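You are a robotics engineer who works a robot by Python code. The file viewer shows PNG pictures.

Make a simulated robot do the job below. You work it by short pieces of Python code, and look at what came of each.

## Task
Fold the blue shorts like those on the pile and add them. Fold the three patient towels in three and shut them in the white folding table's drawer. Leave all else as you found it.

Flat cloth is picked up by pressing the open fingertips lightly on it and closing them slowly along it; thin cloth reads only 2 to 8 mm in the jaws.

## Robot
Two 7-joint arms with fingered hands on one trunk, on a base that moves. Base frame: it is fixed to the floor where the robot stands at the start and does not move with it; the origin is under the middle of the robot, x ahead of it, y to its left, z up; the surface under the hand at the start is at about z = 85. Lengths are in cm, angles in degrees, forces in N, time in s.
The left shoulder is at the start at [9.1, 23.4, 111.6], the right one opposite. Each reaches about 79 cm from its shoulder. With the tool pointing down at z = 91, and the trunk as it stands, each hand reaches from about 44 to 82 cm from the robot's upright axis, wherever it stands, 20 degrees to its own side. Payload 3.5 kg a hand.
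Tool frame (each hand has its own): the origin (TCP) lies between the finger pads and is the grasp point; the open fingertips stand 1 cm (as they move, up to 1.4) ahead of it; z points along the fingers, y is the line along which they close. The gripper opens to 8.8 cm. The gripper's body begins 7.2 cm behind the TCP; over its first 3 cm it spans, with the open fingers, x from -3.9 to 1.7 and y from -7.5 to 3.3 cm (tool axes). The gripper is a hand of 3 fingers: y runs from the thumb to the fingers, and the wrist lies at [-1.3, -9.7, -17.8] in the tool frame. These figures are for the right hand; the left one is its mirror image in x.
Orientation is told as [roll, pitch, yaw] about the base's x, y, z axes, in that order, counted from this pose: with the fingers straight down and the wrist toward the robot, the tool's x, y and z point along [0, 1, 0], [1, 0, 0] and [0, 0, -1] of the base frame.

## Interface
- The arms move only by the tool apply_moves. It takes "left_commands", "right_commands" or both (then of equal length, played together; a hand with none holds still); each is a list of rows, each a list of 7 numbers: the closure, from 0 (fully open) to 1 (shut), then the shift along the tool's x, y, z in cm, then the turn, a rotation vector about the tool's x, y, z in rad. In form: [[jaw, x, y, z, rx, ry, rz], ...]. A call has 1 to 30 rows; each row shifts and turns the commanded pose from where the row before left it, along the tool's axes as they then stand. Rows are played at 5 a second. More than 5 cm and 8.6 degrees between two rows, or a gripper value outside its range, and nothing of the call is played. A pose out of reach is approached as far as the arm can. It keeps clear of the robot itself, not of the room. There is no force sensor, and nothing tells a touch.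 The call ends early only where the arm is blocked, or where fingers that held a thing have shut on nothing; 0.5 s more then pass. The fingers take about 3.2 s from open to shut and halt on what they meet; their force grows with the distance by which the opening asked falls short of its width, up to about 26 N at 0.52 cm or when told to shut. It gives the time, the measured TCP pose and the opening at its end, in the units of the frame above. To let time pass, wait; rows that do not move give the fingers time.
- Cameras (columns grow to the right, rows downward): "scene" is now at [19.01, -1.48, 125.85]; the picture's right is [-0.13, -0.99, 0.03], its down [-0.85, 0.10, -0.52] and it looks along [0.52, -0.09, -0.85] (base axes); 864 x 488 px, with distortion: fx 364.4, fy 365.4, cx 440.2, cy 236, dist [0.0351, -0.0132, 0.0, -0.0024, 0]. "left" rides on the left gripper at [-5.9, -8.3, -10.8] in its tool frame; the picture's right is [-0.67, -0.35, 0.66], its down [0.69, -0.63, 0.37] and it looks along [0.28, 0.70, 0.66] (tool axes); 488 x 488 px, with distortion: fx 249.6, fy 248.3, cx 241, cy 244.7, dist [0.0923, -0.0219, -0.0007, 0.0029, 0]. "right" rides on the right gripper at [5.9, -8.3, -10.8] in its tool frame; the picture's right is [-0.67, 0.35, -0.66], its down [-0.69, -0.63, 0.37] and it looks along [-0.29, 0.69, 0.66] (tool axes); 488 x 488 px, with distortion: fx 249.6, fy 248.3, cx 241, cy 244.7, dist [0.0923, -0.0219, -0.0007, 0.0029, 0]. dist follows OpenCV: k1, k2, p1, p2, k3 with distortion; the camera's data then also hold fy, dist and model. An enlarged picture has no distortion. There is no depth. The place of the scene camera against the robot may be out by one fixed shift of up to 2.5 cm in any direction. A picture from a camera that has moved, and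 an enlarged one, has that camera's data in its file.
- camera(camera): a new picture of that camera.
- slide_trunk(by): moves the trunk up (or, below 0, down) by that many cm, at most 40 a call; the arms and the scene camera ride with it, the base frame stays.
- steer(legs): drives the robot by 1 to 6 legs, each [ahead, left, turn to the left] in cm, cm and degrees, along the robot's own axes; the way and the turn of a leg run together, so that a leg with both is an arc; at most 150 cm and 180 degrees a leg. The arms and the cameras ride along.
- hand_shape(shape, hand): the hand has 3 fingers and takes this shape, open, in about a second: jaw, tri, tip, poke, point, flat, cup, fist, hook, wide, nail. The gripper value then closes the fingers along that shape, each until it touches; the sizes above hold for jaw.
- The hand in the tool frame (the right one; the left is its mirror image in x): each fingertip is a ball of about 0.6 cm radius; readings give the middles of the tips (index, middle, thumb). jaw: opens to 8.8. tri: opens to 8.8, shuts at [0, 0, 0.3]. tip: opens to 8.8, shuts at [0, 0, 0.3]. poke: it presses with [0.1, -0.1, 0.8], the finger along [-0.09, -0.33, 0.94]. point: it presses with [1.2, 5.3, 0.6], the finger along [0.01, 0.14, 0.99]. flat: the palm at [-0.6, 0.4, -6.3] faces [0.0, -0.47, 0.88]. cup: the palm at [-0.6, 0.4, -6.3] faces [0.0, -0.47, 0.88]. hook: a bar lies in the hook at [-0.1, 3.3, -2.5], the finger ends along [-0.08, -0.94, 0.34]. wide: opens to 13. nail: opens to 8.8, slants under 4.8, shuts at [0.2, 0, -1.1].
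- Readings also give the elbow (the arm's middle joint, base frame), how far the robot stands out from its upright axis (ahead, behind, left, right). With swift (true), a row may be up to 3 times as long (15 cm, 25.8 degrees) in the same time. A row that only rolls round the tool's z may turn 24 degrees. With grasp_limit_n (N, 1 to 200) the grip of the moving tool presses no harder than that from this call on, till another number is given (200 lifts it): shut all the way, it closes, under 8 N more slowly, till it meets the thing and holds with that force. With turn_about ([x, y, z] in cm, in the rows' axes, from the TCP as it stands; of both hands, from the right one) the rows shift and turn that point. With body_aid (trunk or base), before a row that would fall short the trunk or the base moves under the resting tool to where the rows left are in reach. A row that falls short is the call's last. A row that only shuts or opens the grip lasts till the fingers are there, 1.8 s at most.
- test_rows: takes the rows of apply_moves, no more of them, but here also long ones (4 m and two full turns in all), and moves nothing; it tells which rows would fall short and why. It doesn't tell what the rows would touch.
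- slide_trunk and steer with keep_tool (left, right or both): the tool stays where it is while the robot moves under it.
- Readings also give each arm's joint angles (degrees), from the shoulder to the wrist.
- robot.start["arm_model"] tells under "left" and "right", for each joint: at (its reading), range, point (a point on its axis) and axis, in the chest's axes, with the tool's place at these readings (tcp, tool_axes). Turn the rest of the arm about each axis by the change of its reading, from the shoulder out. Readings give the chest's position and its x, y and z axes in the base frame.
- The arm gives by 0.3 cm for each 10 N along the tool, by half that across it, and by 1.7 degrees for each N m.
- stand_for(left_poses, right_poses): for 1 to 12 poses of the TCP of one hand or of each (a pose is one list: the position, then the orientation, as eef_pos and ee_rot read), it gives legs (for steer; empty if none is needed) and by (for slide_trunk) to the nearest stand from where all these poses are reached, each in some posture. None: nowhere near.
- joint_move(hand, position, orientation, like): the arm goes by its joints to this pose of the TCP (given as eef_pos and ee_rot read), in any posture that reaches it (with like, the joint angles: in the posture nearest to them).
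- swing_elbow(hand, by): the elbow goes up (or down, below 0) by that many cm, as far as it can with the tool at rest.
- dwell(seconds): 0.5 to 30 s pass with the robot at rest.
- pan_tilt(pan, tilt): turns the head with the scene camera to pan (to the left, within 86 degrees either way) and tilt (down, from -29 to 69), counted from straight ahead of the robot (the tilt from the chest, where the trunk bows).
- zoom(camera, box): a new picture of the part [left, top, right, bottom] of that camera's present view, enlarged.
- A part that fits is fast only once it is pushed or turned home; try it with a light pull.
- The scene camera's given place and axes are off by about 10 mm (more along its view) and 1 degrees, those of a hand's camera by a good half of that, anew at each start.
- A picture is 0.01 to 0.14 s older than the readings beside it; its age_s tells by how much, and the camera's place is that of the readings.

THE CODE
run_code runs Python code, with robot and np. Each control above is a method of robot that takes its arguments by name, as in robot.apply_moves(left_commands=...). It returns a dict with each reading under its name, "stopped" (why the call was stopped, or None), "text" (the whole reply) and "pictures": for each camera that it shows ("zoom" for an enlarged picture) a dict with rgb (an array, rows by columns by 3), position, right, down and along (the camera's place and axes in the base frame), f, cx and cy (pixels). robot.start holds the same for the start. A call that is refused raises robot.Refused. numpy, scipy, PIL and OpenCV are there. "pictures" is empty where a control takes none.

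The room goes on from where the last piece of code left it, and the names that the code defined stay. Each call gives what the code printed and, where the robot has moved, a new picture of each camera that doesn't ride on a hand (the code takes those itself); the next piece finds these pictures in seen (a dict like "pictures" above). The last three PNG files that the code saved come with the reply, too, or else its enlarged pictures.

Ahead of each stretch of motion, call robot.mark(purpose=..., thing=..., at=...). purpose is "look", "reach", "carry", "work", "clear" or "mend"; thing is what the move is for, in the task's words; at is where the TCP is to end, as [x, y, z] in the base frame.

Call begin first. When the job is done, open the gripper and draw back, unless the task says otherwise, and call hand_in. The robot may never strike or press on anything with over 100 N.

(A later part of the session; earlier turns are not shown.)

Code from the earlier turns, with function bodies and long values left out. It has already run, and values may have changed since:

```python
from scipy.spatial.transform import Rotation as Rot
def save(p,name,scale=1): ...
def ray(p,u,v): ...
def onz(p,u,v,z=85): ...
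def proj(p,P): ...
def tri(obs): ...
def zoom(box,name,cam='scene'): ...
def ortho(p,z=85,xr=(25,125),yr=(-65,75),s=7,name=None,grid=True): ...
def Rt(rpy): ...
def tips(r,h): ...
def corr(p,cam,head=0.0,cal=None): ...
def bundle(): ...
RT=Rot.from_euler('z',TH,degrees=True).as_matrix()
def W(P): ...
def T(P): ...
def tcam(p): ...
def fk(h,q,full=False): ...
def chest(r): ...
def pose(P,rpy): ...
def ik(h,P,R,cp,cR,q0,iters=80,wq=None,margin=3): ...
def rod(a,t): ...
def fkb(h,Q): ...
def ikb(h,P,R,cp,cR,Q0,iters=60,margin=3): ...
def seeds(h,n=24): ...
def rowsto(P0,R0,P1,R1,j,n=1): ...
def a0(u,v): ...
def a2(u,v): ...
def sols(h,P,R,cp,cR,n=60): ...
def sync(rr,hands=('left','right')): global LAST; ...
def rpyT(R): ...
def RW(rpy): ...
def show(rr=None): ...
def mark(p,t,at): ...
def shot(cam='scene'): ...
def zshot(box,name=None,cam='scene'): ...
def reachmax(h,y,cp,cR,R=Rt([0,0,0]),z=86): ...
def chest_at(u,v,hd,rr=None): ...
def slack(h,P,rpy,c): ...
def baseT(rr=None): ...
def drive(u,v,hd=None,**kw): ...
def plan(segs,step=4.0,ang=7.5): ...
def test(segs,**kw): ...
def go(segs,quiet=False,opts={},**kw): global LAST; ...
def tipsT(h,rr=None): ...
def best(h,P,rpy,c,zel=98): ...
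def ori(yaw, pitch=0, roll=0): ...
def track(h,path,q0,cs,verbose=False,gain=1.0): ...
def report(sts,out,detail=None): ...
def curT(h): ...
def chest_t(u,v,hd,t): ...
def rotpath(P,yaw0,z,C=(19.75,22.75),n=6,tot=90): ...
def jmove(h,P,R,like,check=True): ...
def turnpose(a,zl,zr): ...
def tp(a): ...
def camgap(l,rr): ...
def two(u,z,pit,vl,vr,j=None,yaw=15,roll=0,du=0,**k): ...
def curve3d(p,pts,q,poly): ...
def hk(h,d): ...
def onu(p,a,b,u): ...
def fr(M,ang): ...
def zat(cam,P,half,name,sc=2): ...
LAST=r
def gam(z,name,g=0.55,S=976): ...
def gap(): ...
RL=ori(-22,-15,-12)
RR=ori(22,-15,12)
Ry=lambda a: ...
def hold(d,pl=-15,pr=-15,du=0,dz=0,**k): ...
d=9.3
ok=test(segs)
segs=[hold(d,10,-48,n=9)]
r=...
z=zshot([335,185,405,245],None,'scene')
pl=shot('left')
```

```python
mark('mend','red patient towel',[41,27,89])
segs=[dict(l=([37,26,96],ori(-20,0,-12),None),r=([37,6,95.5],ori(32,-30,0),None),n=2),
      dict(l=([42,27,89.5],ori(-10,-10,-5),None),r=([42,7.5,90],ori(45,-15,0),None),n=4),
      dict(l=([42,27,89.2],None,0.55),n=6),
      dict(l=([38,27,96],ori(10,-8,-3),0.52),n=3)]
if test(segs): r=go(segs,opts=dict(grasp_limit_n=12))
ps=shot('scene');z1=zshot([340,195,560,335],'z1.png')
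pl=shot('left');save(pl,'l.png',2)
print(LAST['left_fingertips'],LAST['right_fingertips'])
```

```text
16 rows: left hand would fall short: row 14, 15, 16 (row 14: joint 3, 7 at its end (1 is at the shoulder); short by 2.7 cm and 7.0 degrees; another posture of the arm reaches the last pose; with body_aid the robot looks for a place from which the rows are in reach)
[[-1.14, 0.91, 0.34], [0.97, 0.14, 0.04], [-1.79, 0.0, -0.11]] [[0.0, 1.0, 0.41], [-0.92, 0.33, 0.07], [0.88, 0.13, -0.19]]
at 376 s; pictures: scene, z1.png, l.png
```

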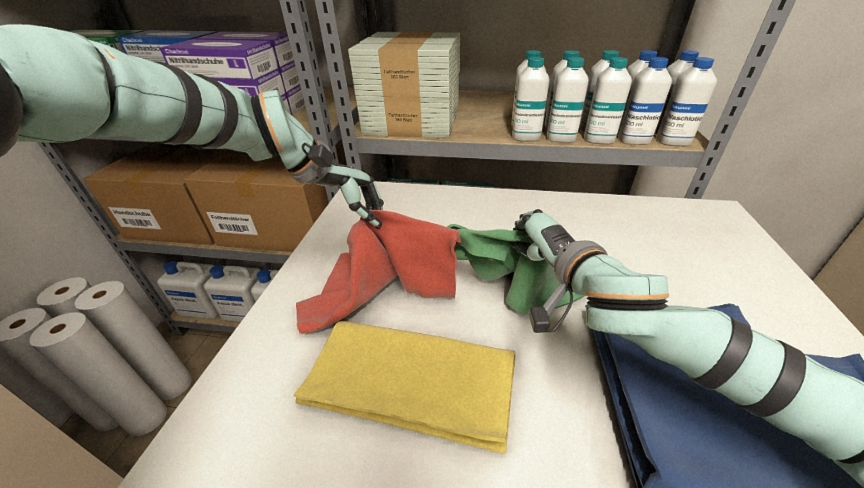

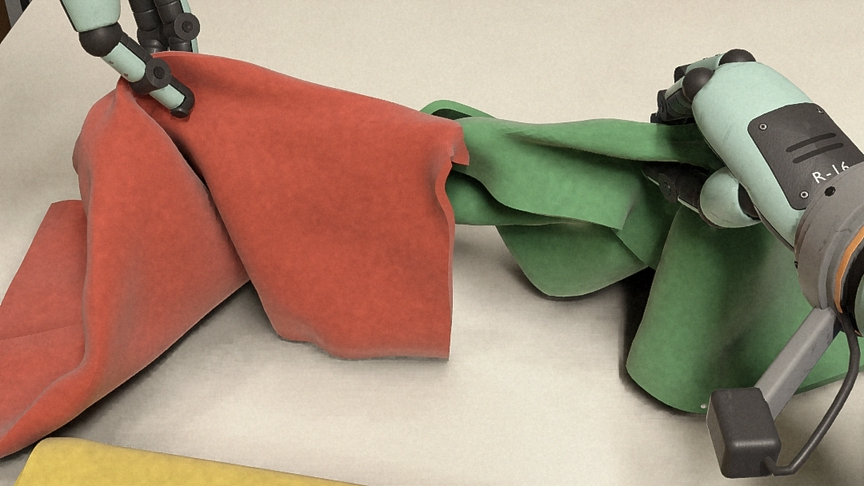

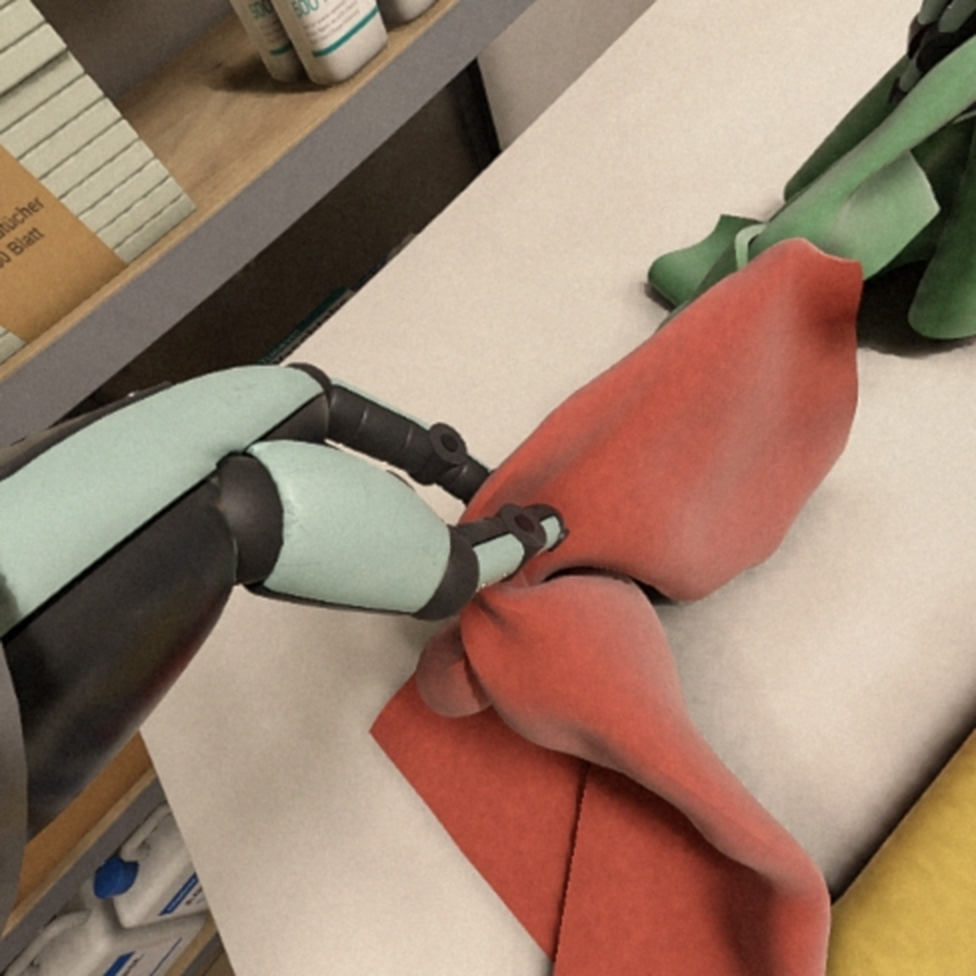

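```python
segs=[dict(l=([37,26,96],ori(-22,0,-12),None),r=([37,6,95.5],ori(32,-30,0),None),n=2),
      dict(l=([42,27,89.5],ori(-20,-10,-5),None),r=([42,7.5,90],ori(45,-15,0),None),n=4),
      dict(l=([42,27,89.2],None,0.55),n=6),
      dict(l=([40,28,97],ori(-20,-10,-5),0.52),n=3)]
if test(segs): r=go(segs,opts=dict(grasp_limit_n=12))
ps=shot('scene');z1=zshot([340,195,560,335],'z1.png')
pl=shot('left');save(pl,'l.png',2)
print(LAST['left_fingertips'],LAST['right_fingertips'])
```

```text
16 rows: every row is in reach
t 381.2 stopped None
left T [39.96 28.09 97.  ] [ -5.1  -10.3  -20.09] open 4.15 q [ 129   52 -143   78  -11   12  149] err [-0.04  0.09  0.  ] elb [  4.08  41.3  126.8 ]
right T [42.05  7.6  89.85] [  0.2  -14.9   45.11] open 0.19 q [ 90  31 -72  55 100 -38   3] err [ 0.05  0.1  -0.15] elb [  9.57 -20.05 107.7 ]
base T [-29.51   7.54] -0.2 chest [19.35, 17.6, 110.56] 11.3 trunk [-18.5, 26.9] out [75.0, 25.0, 41.0, 34.0] head [8.0, 25.9]
[[-0.6, 2.61, 0.22], [0.93, 2.65, 0.29], [0.0, -2.81, 0.23]] [[0.51, 0.9, 0.38], [-0.92, 0.26, 0.03], [1.23, -0.09, 0.0]]
at 381 s; pictures: scene, z1.png, l.png
```

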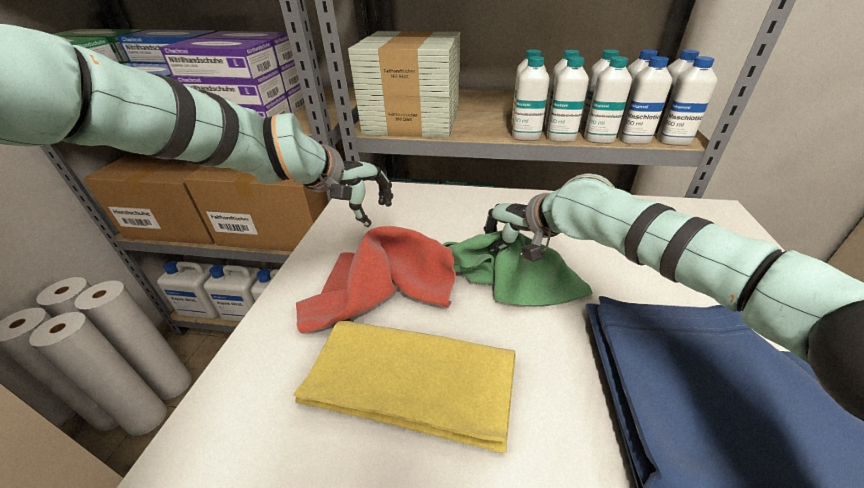

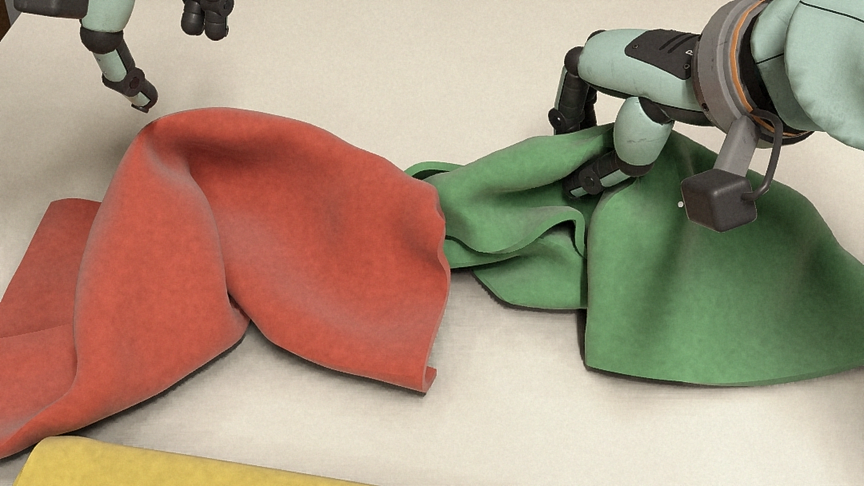

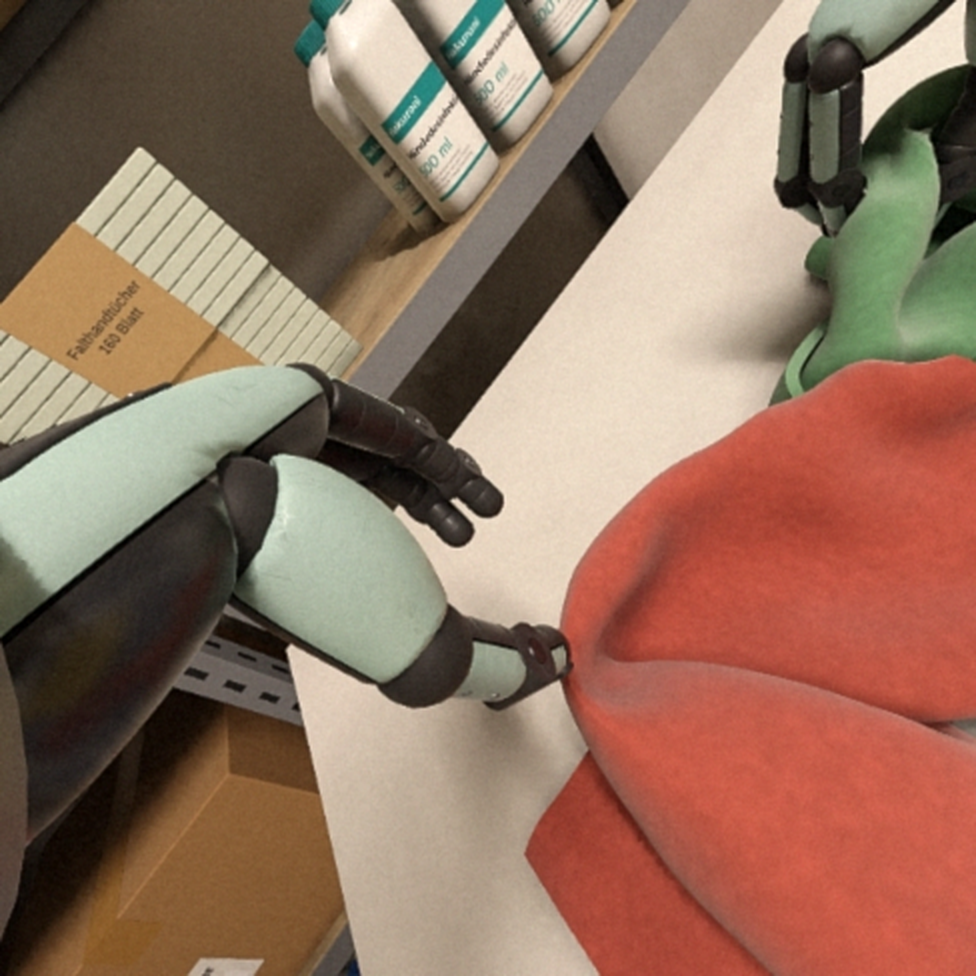

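```python
mark('mend','green patient towel',[42,-2,97])
segs=[dict(r=([42,7.5,89.6],None,0.55),n=6),dict(r=([42,5,95],ori(45,-12),0.52),n=2),dict(r=([41,-6,98],ori(55,-10),0.52),n=3)]
if test(segs): r=go(segs,opts=dict(grasp_limit_n=12))
mark('mend','red patient towel',[31,17,93])
jmove('left',[31,17.5,94],ori(30,-6,0),[85,40,-60,85,70,-95,115])
ps=shot('scene');z1=zshot([400,205,620,335],'z1.png')
pr=shot('right');save(pr,'r.png',2)
```

```text
11 rows: every row is in reach
t 385.2 stopped None
left T [40.   28.06 96.96] [ -5.1  -10.2  -20.09] open 4.15 q [ 129   52 -143   78  -11   12  149] err [-0.    0.06 -0.04] elb [  4.08  41.3  126.8 ]
right T [41.04 -5.93 97.88] [  0.3  -10.1   55.11] open 4.22 q [ 90  46 -60  56 126 -66 -17] err [ 0.04  0.07 -0.12] elb [  7.76 -27.5  111.  ]
base T [-29.51   7.54] -0.2 chest [19.37, 17.56, 110.57] 11.3 trunk [-18.5, 26.9] out [75.0, 25.0, 41.0, 42.0] head [8.0, 25.9]
goal [  89.   39.  -66.   94.   87. -126.  141.] [0.]
[39.68 28.06 97.28] elb [  4.34  41.34 126.69]
[42.56 20.48 98.44] elb [  5.99  40.62 124.03]
[43.73 16.56 99.24] elb [  7.31  40.02 121.2 ]
[43.03 15.42 98.52] elb [  8.26  39.57 118.24]
[40.26 15.68 96.58] elb [  8.87  39.27 115.2 ]
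[35.83 16.42 94.69] elb [  9.11  39.14 112.1 ]
[31.  17.5 94. ] elb [  9.    39.16 108.96]
at 385 s; pictures: scene, z1.png, r.png
```

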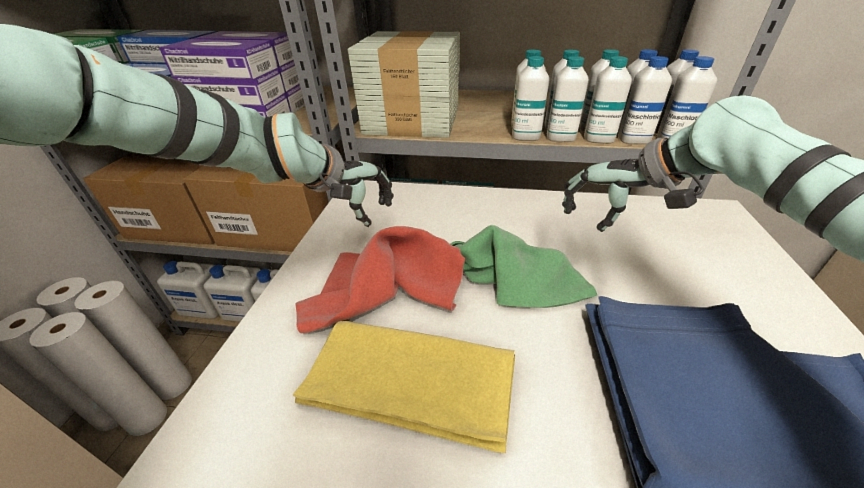

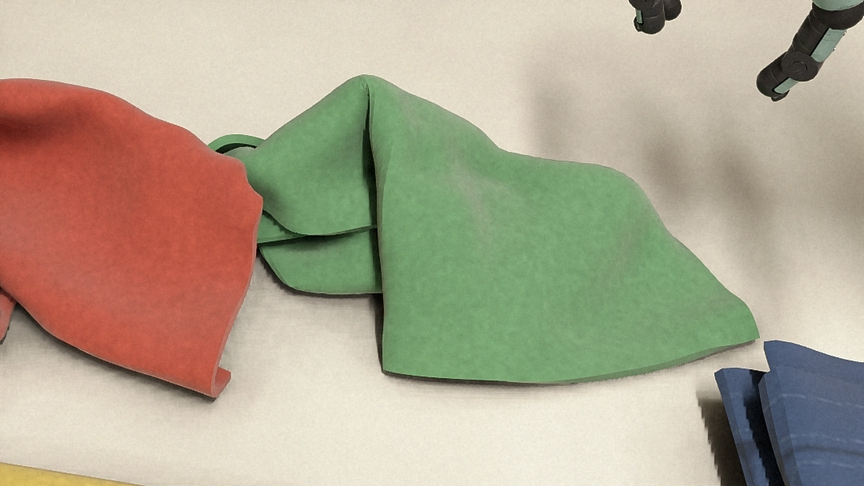

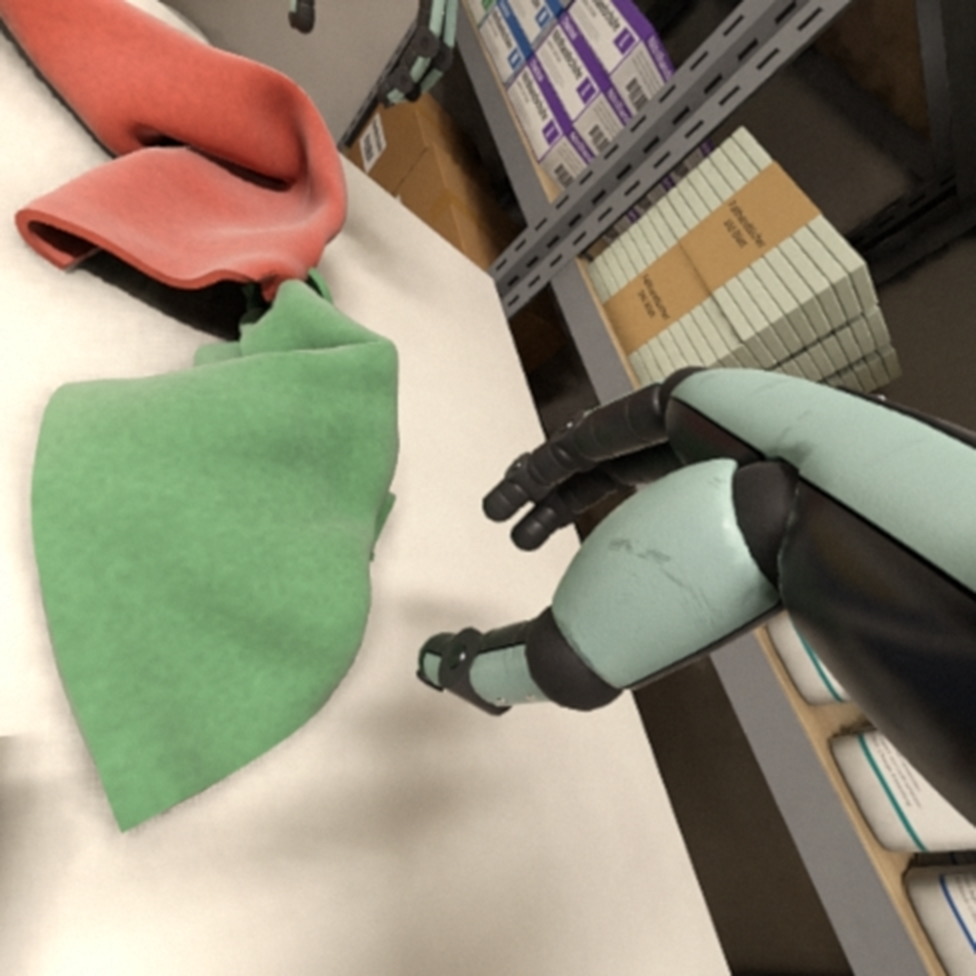

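```python
print(tri([(z1,213,397),(pr,9,109)]));print(tri([(z1,230,373),(pr,33,135)]));print(tri([(z1,60,340),(pr,70,75)]));print(tri([(z1,759,337),(pr,61,415)]))
r=jmove('left',[31,17.5,94],ori(25,-6,0),[85,40,-60,85,70,-95,115],check=False);show()
pl=shot('left');save(pl,'l.png',2)
ortho(pl,86.3,(24,44),(5,30),36,'o.png')
```

```text
(array([29.58, 14.25, 85.83]), [np.float64(0.17066673120847564), np.float64(0.17066673120847511)])
(array([31.58, 13.66, 84.94]), [np.float64(0.02900734286851033), np.float64(0.02900734286851085)])
(array([32.25, 21.61, 86.75]), [np.float64(1.0296735981430714), np.float64(1.0296735981430531)])
(array([36.63, -9.53, 85.08]), [np.float64(0.022449276598904448), np.float64(0.022449276598903903)])
goal [  88.   40.  -65.   96.   84. -122.  134.] [0.]
[39.68 28.06 97.28] elb [  4.34  41.34 126.69]
[42.24 20.49 98.1 ] elb [  5.96  40.77 123.98]
[43.23 16.43 98.75] elb [  7.23  40.33 121.1 ]
[42.52 15.13 98.12] elb [  8.14  40.04 118.11]
[39.91 15.34 96.39] elb [  8.69  39.9  115.05]
[35.71 16.18 94.66] elb [  8.88  39.93 111.94]
[31.  17.5 94. ] elb [  8.7   40.12 108.81]
t 387.7 stopped None
left T [31.03 17.48 94.07] [-0.2  -6.2  25.11] open 4.15 q [  88   41  -66   97   84 -122  135] err [0. 0. 0.] elb [  8.45  40.33 109.2 ]
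right T [41.02 -5.98 97.9 ] [  0.3  -10.1   55.01] open 4.22 q [ 90  47 -62  55 127 -64 -17] err [0. 0. 0.] elb [  7.76 -27.5  111.4 ]
base T [-29.51   7.54] -0.2 chest [19.31, 17.51, 110.66] 11.2 trunk [-18.5, 26.9] out [74.0, 25.0, 39.0, 42.0] head [8.0, 25.9]
at 388 s; pictures: scene, l.png, o.png
```

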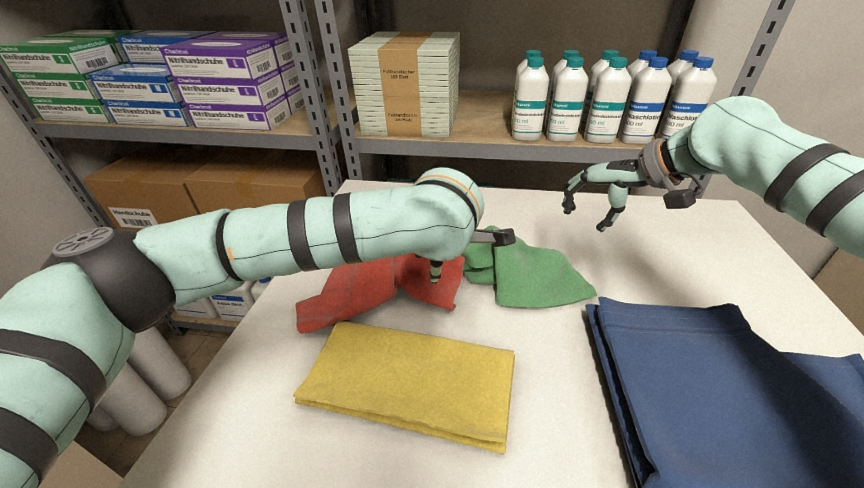

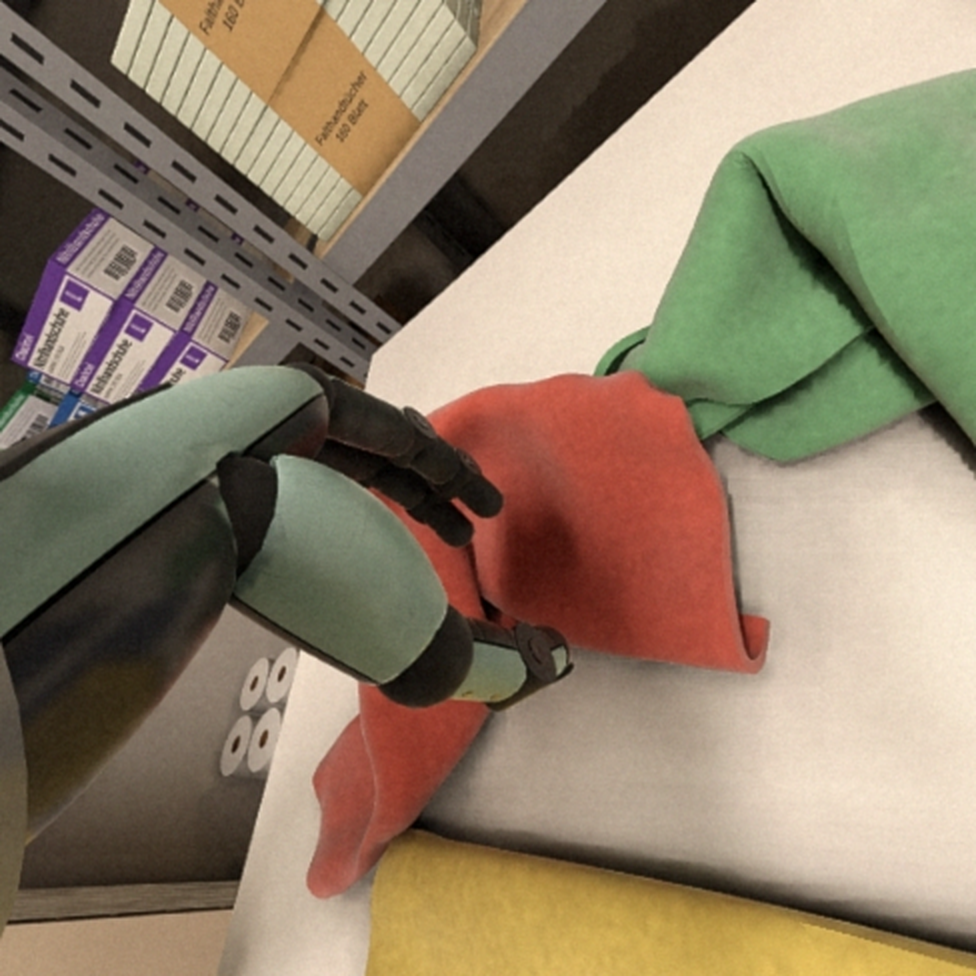

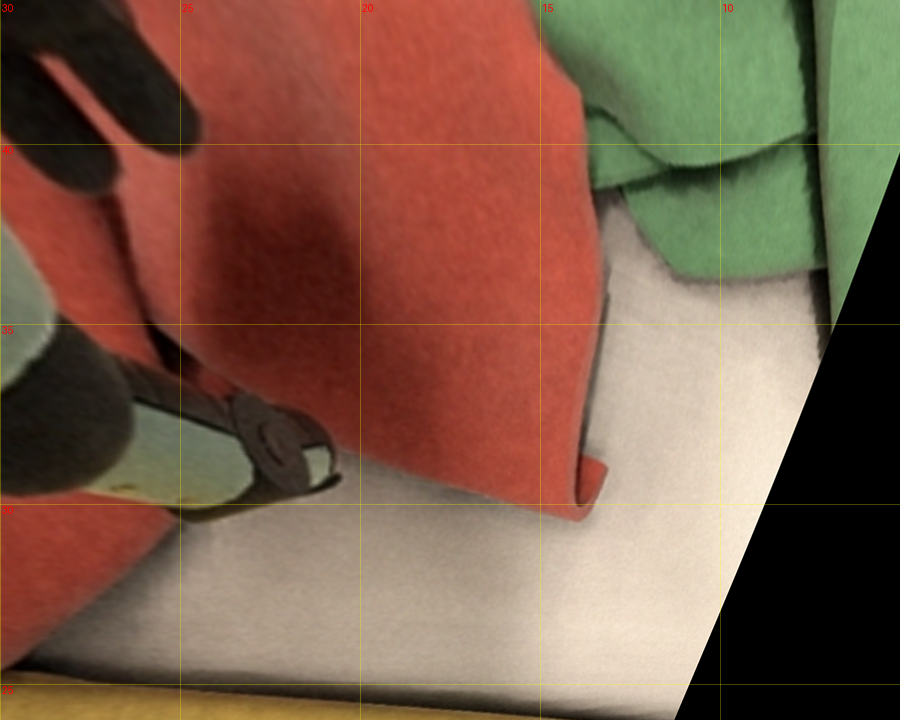

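```python
mark('mend','red patient towel',[31.9,16.4,86.05])
R=ori(22,-5,0)
segs=[dict(l=([31.9,16.4,88.5],R,0.46),n=2),dict(l=([31.9,16.4,86.05],R,0.46),n=2),dict(l=([31.9,16.4,86.0],ori(22,-4,0),1.0),n=11),dict(l=(None,None,1.0),n=2)]
if test(segs): r=go(segs,opts=dict(grasp_limit_n=14))
print(LAST['left_fingertips'])
z=zshot([170,190,370,390],None,'left');gam(z,'zl.png',.8)
z=zat('right',[33,16,87],50,'zr.png')
```

```text
17 rows: every row is in reach
t 391.3 stopped None
left T [31.83 16.44 86.11] [ 0.4  -3.8  22.01] open 1.18 q [  81   36  -68   90   72 -110  127] err [-0.07  0.04  0.11] elb [  8.08  39.17 104.6 ]
right T [41.01 -5.97 97.88] [  0.3  -10.1   55.01] open 4.22 q [ 90  47 -62  55 127 -64 -17] err [-0.01  0.01 -0.02] elb [  7.73 -27.41 111.4 ]
base T [-29.51   7.54] -0.2 chest [19.28, 17.52, 110.65] 11.2 trunk [-18.5, 26.9] out [74.0, 25.0, 38.0, 42.0] head [8.0, 25.9]
[[-0.57, 1.04, 0.37], [0.91, 1.03, 0.25], [-0.21, -0.52, -0.02]]
at 391 s; pictures: scene, zl.png, zr.png
```

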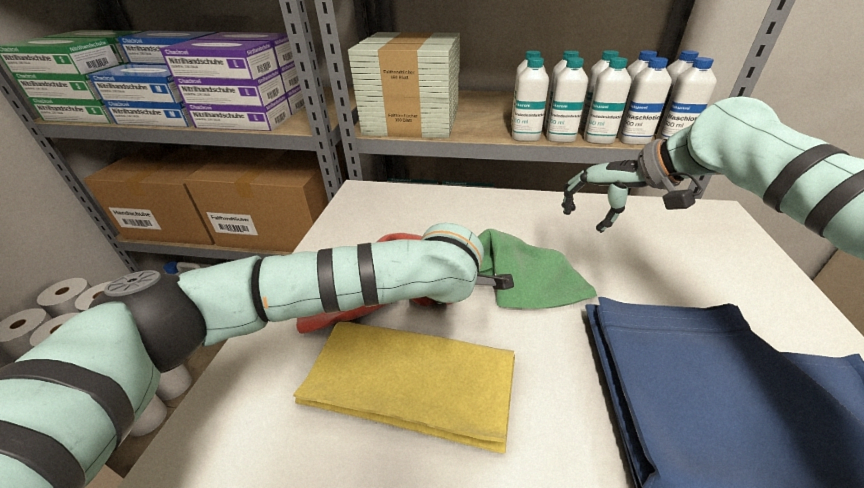

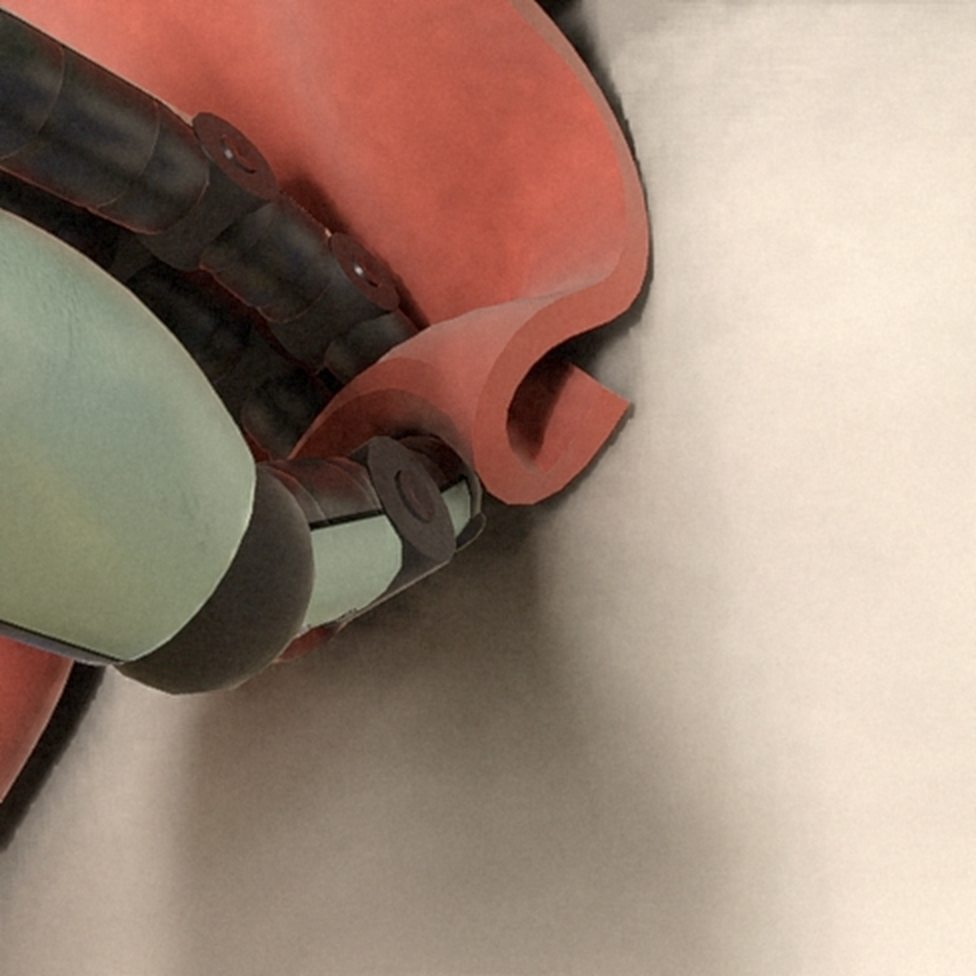

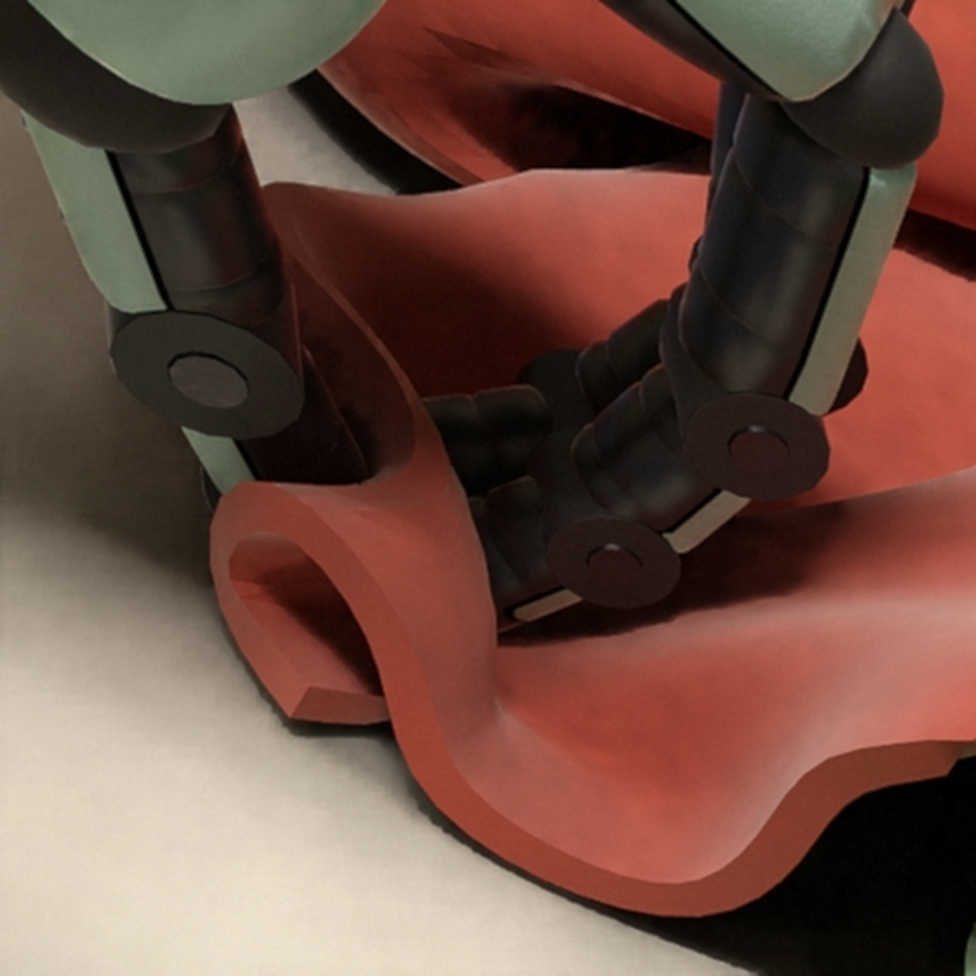

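```python
mark('mend','red patient towel',[37,37,96])
segs=[dict(l=([33,19,91],ori(10,-12),None),n=2),dict(l=([37,37,96],ori(-55,-30),None),n=9)]
if test(segs): r=go(segs,opts=dict(grasp_limit_n=14))
ps=shot('scene');z1=zshot([300,175,620,345],'z1.png')
pr=shot('right');save(pr,'r.png',2)
z=zat('left',[38,26,91],70,'zl.png')
```

```text
11 rows: every row is in reach
t 394.6 stopped None
left T [37.04 36.98 96.01] [ -0.2  -29.7  -54.99] open 0.87 q [ 63  65 -39  65 148 -62 -48] err [ 0.04 -0.02  0.01] elb [ -0.9   53.58 105.4 ]
right T [41.03 -5.87 97.88] [  0.3  -10.    55.01] open 4.22 q [ 90  47 -62  56 127 -64 -17] err [ 0.01  0.11 -0.02] elb [  7.76 -27.5  111.4 ]
base T [-29.51   7.54] -0.2 chest [19.37, 17.61, 110.57] 11.3 trunk [-18.5, 26.9] out [74.0, 25.0, 53.0, 42.0] head [8.0, 25.9]
at 395 s; pictures: scene, z1.png, r.png, zl.png
```

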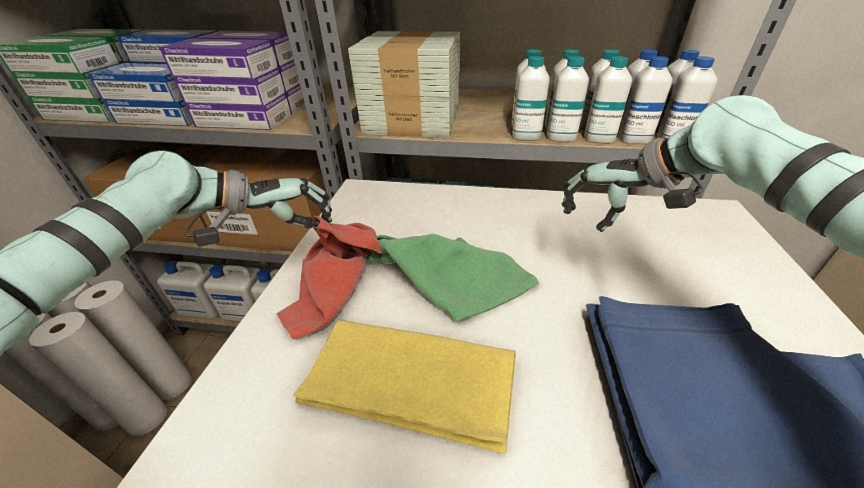

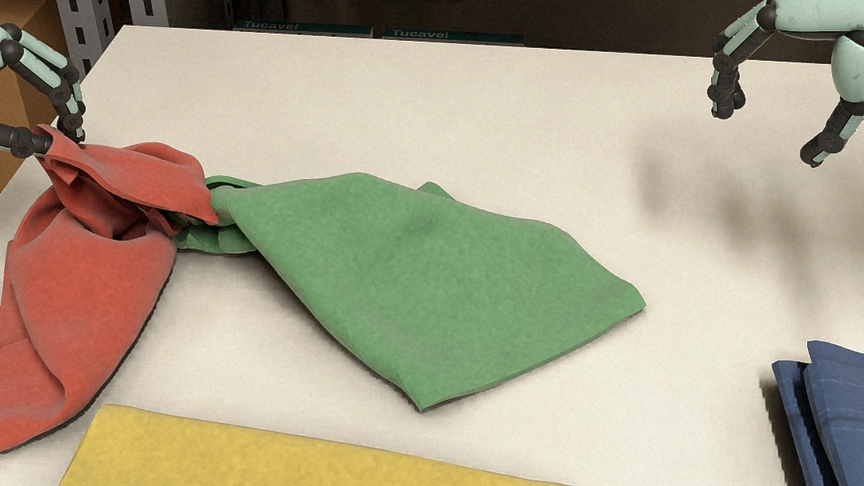

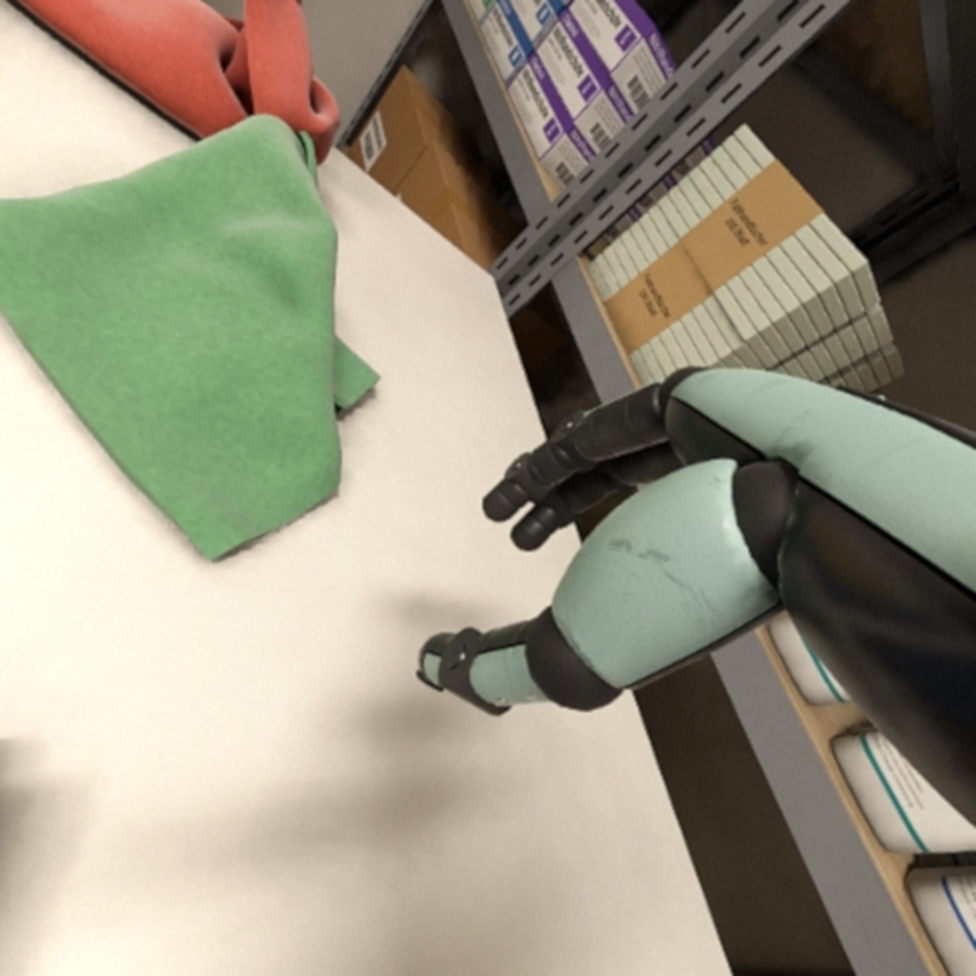

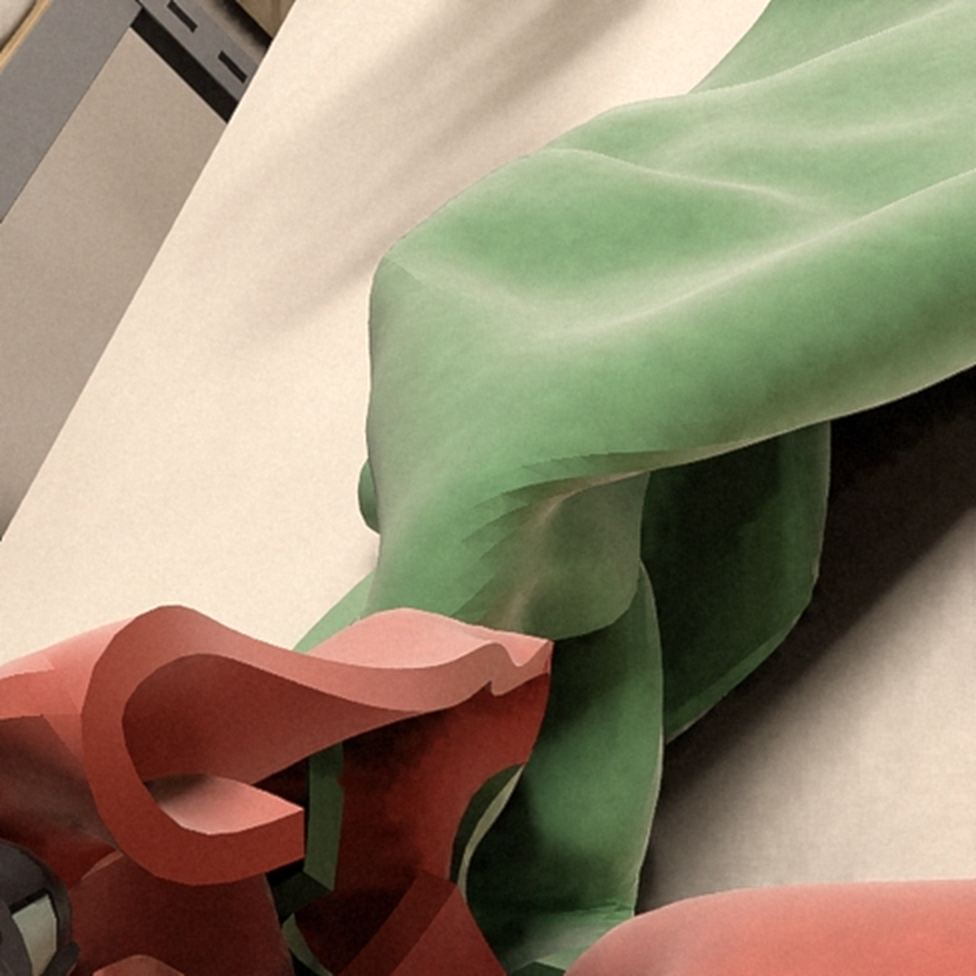

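```python
pl=shot('left');save(pl,'l.png',2)
u,v=proj(pl,[38,26,91])[0];print(u,v)
a,b=int(u-70+ 430/976*140),int(v-70+880/976*140)
z=zshot([a-42,b-42,a+42,b+42],None,'left');gam(z,'zl.png',.5)
z=zshot([345,215,405,275],None,'scene');gam(z,'z1.png',.6)
```

```text
332.39042702857876 224.84951573126102
at 395 s; pictures: l.png, zl.png, z1.png
```

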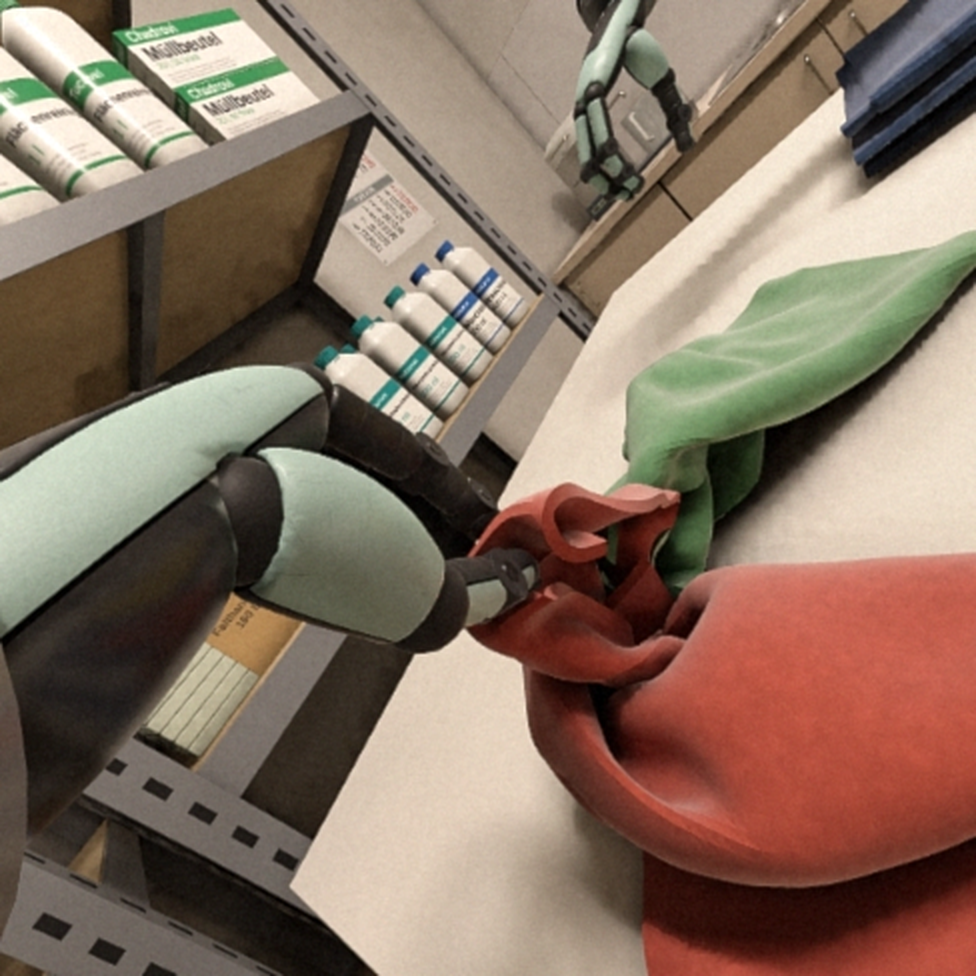

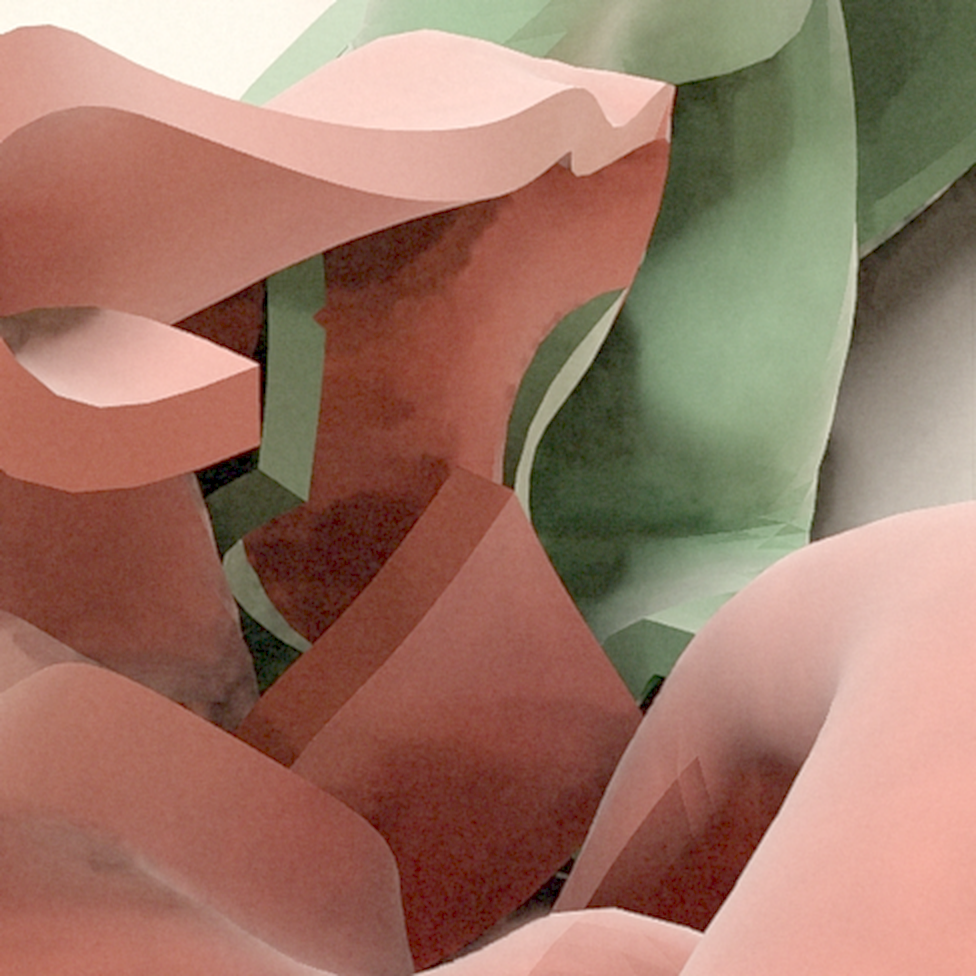

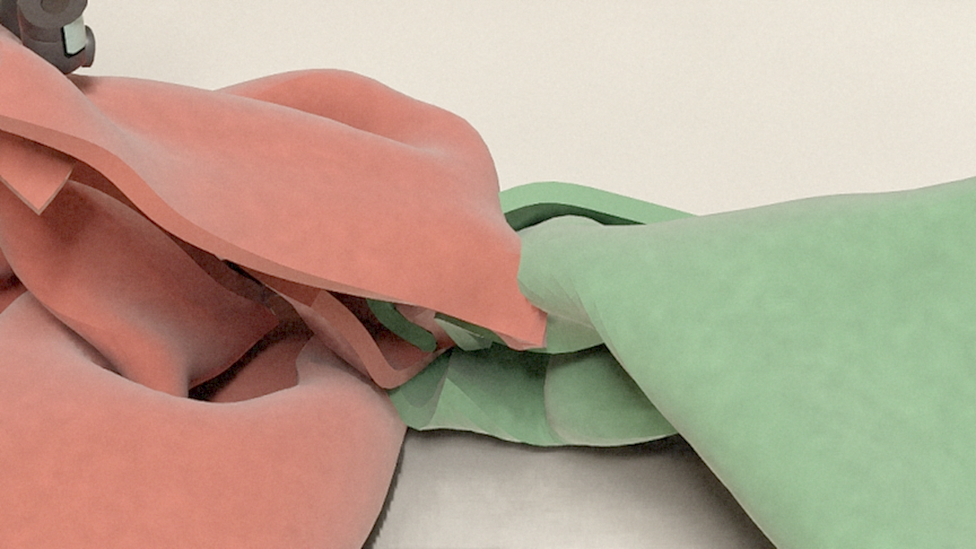

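```python
print(tri([(z1b:=zshot([300,175,620,345]),646,307),(pr,107,280)]))
ortho(pr,85.45,(30,52),(-8,16),32,'o.png')
```

```text
(array([38.44, -0.12, 84.96]), [np.float64(0.13206368599032378), np.float64(0.1320636859903217)])
at 395 s; pictures: o.png
```

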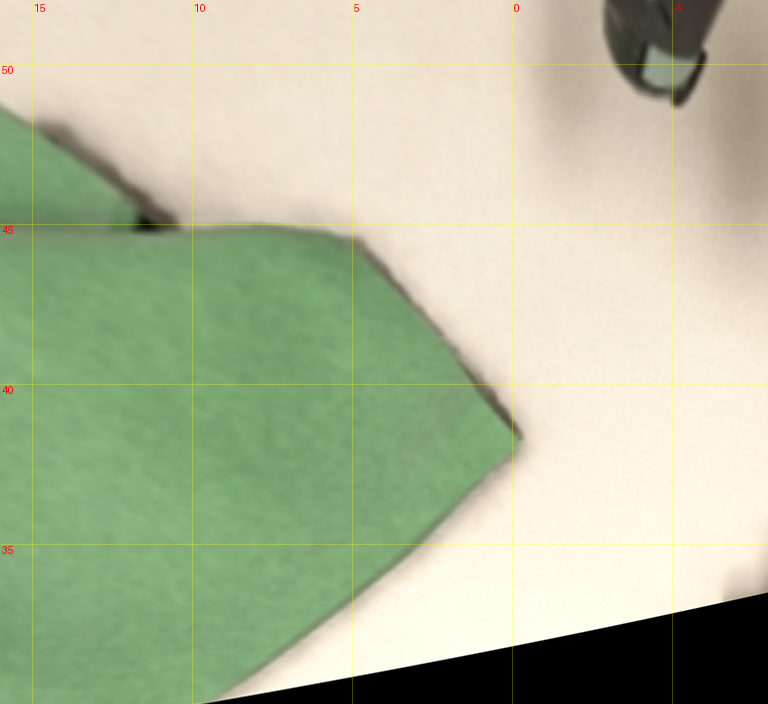

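```python
mark('mend','green patient towel',[38.7,1.35,86.0])
R=ori(72,-5,-3)
segs=[dict(r=([38.7,1.2,89],R,0.43),n=4),dict(r=([38.7,1.3,86.03],R,0.43),n=2),dict(r=([38.7,1.3,85.97],ori(72,-4,-3),1.0),n=12),dict(r=(None,None,1.0),n=2)]
if test(segs): r=go(segs,opts=dict(grasp_limit_n=16))
print(LAST['right_fingertips'])
z1=zshot([490,230,580,300],'z1.png')
u0,v0,h0=baseT();cs=[chest_t(u0,v0,h0,0)]
for u in (30,34):
  for z in (100,105):
    for yaw,pit in ((70,-55),(80,-60),(60,-60)):
        print(u,z,yaw,pit,end=' ')
        report(['L'],track('left',[(T(LAST['left_eef_pos']),ori(-55,-30)),([u,32,z],ori(-yaw,pit))],LAST['left_joint angles'],cs))
        report(['R'],track('right',[(T(LAST['right_eef_pos']),R),([u,-12,z],ori(yaw,pit))],LAST['right_joint angles'],cs))
```

```text
20 rows: every row is in reach
t 399.2 stopped None
left T [37.02 37.01 95.97] [ -0.2  -29.8  -54.99] open 0.87 q [ 63  64 -39  65 148 -62 -48] err [ 0.02  0.01 -0.03] elb [ -0.81  53.61 105.4 ]
right T [38.74  1.41 86.12] [-3.1  -4.3  72.01] open 0.74 q [ 84  31 -61  45 124 -66 -35] err [0.04 0.11 0.15] elb [  9.01 -20.96 105.5 ]
base T [-29.51   7.54] -0.2 chest [19.33, 17.68, 110.58] 11.2 trunk [-18.5, 26.9] out [71.0, 25.0, 53.0, 35.0] head [8.0, 25.9]
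[[0.41, 0.84, 0.26], [-0.9, 0.79, 0.24], [0.07, -0.59, 0.14]]
30 100 70 -55 L 17/103 11/95
R 36/105 15/94
30 100 80 -60 L 17/103 5/94
R 36/105 8/94
30 100 60 -60 L 17/103 18/92
R 36/105 22/92
30 105 70 -55 L 17/103 11/97
R 36/105 15/97
30 105 80 -60 L 17/103 5/96
R 36/105 8/96
30 105 60 -60 L 17/103 18/94
R 36/105 23/95
34 100 70 -55 L 17/103 11/96
R 36/105 15/96
34 100 80 -60 L 17/103 7/99
R 36/105 9/97
34 100 60 -60 L 17/103 18/93
R 36/105 21/93
34 105 70 -55 L 17/103 11/99
R 36/105 15/98
34 105 80 -60 L 17/103 7/100
R 36/105 9/99
34 105 60 -60 L 17/103 18/95
R 36/105 22/95
at 399 s; pictures: scene, z1.png
```

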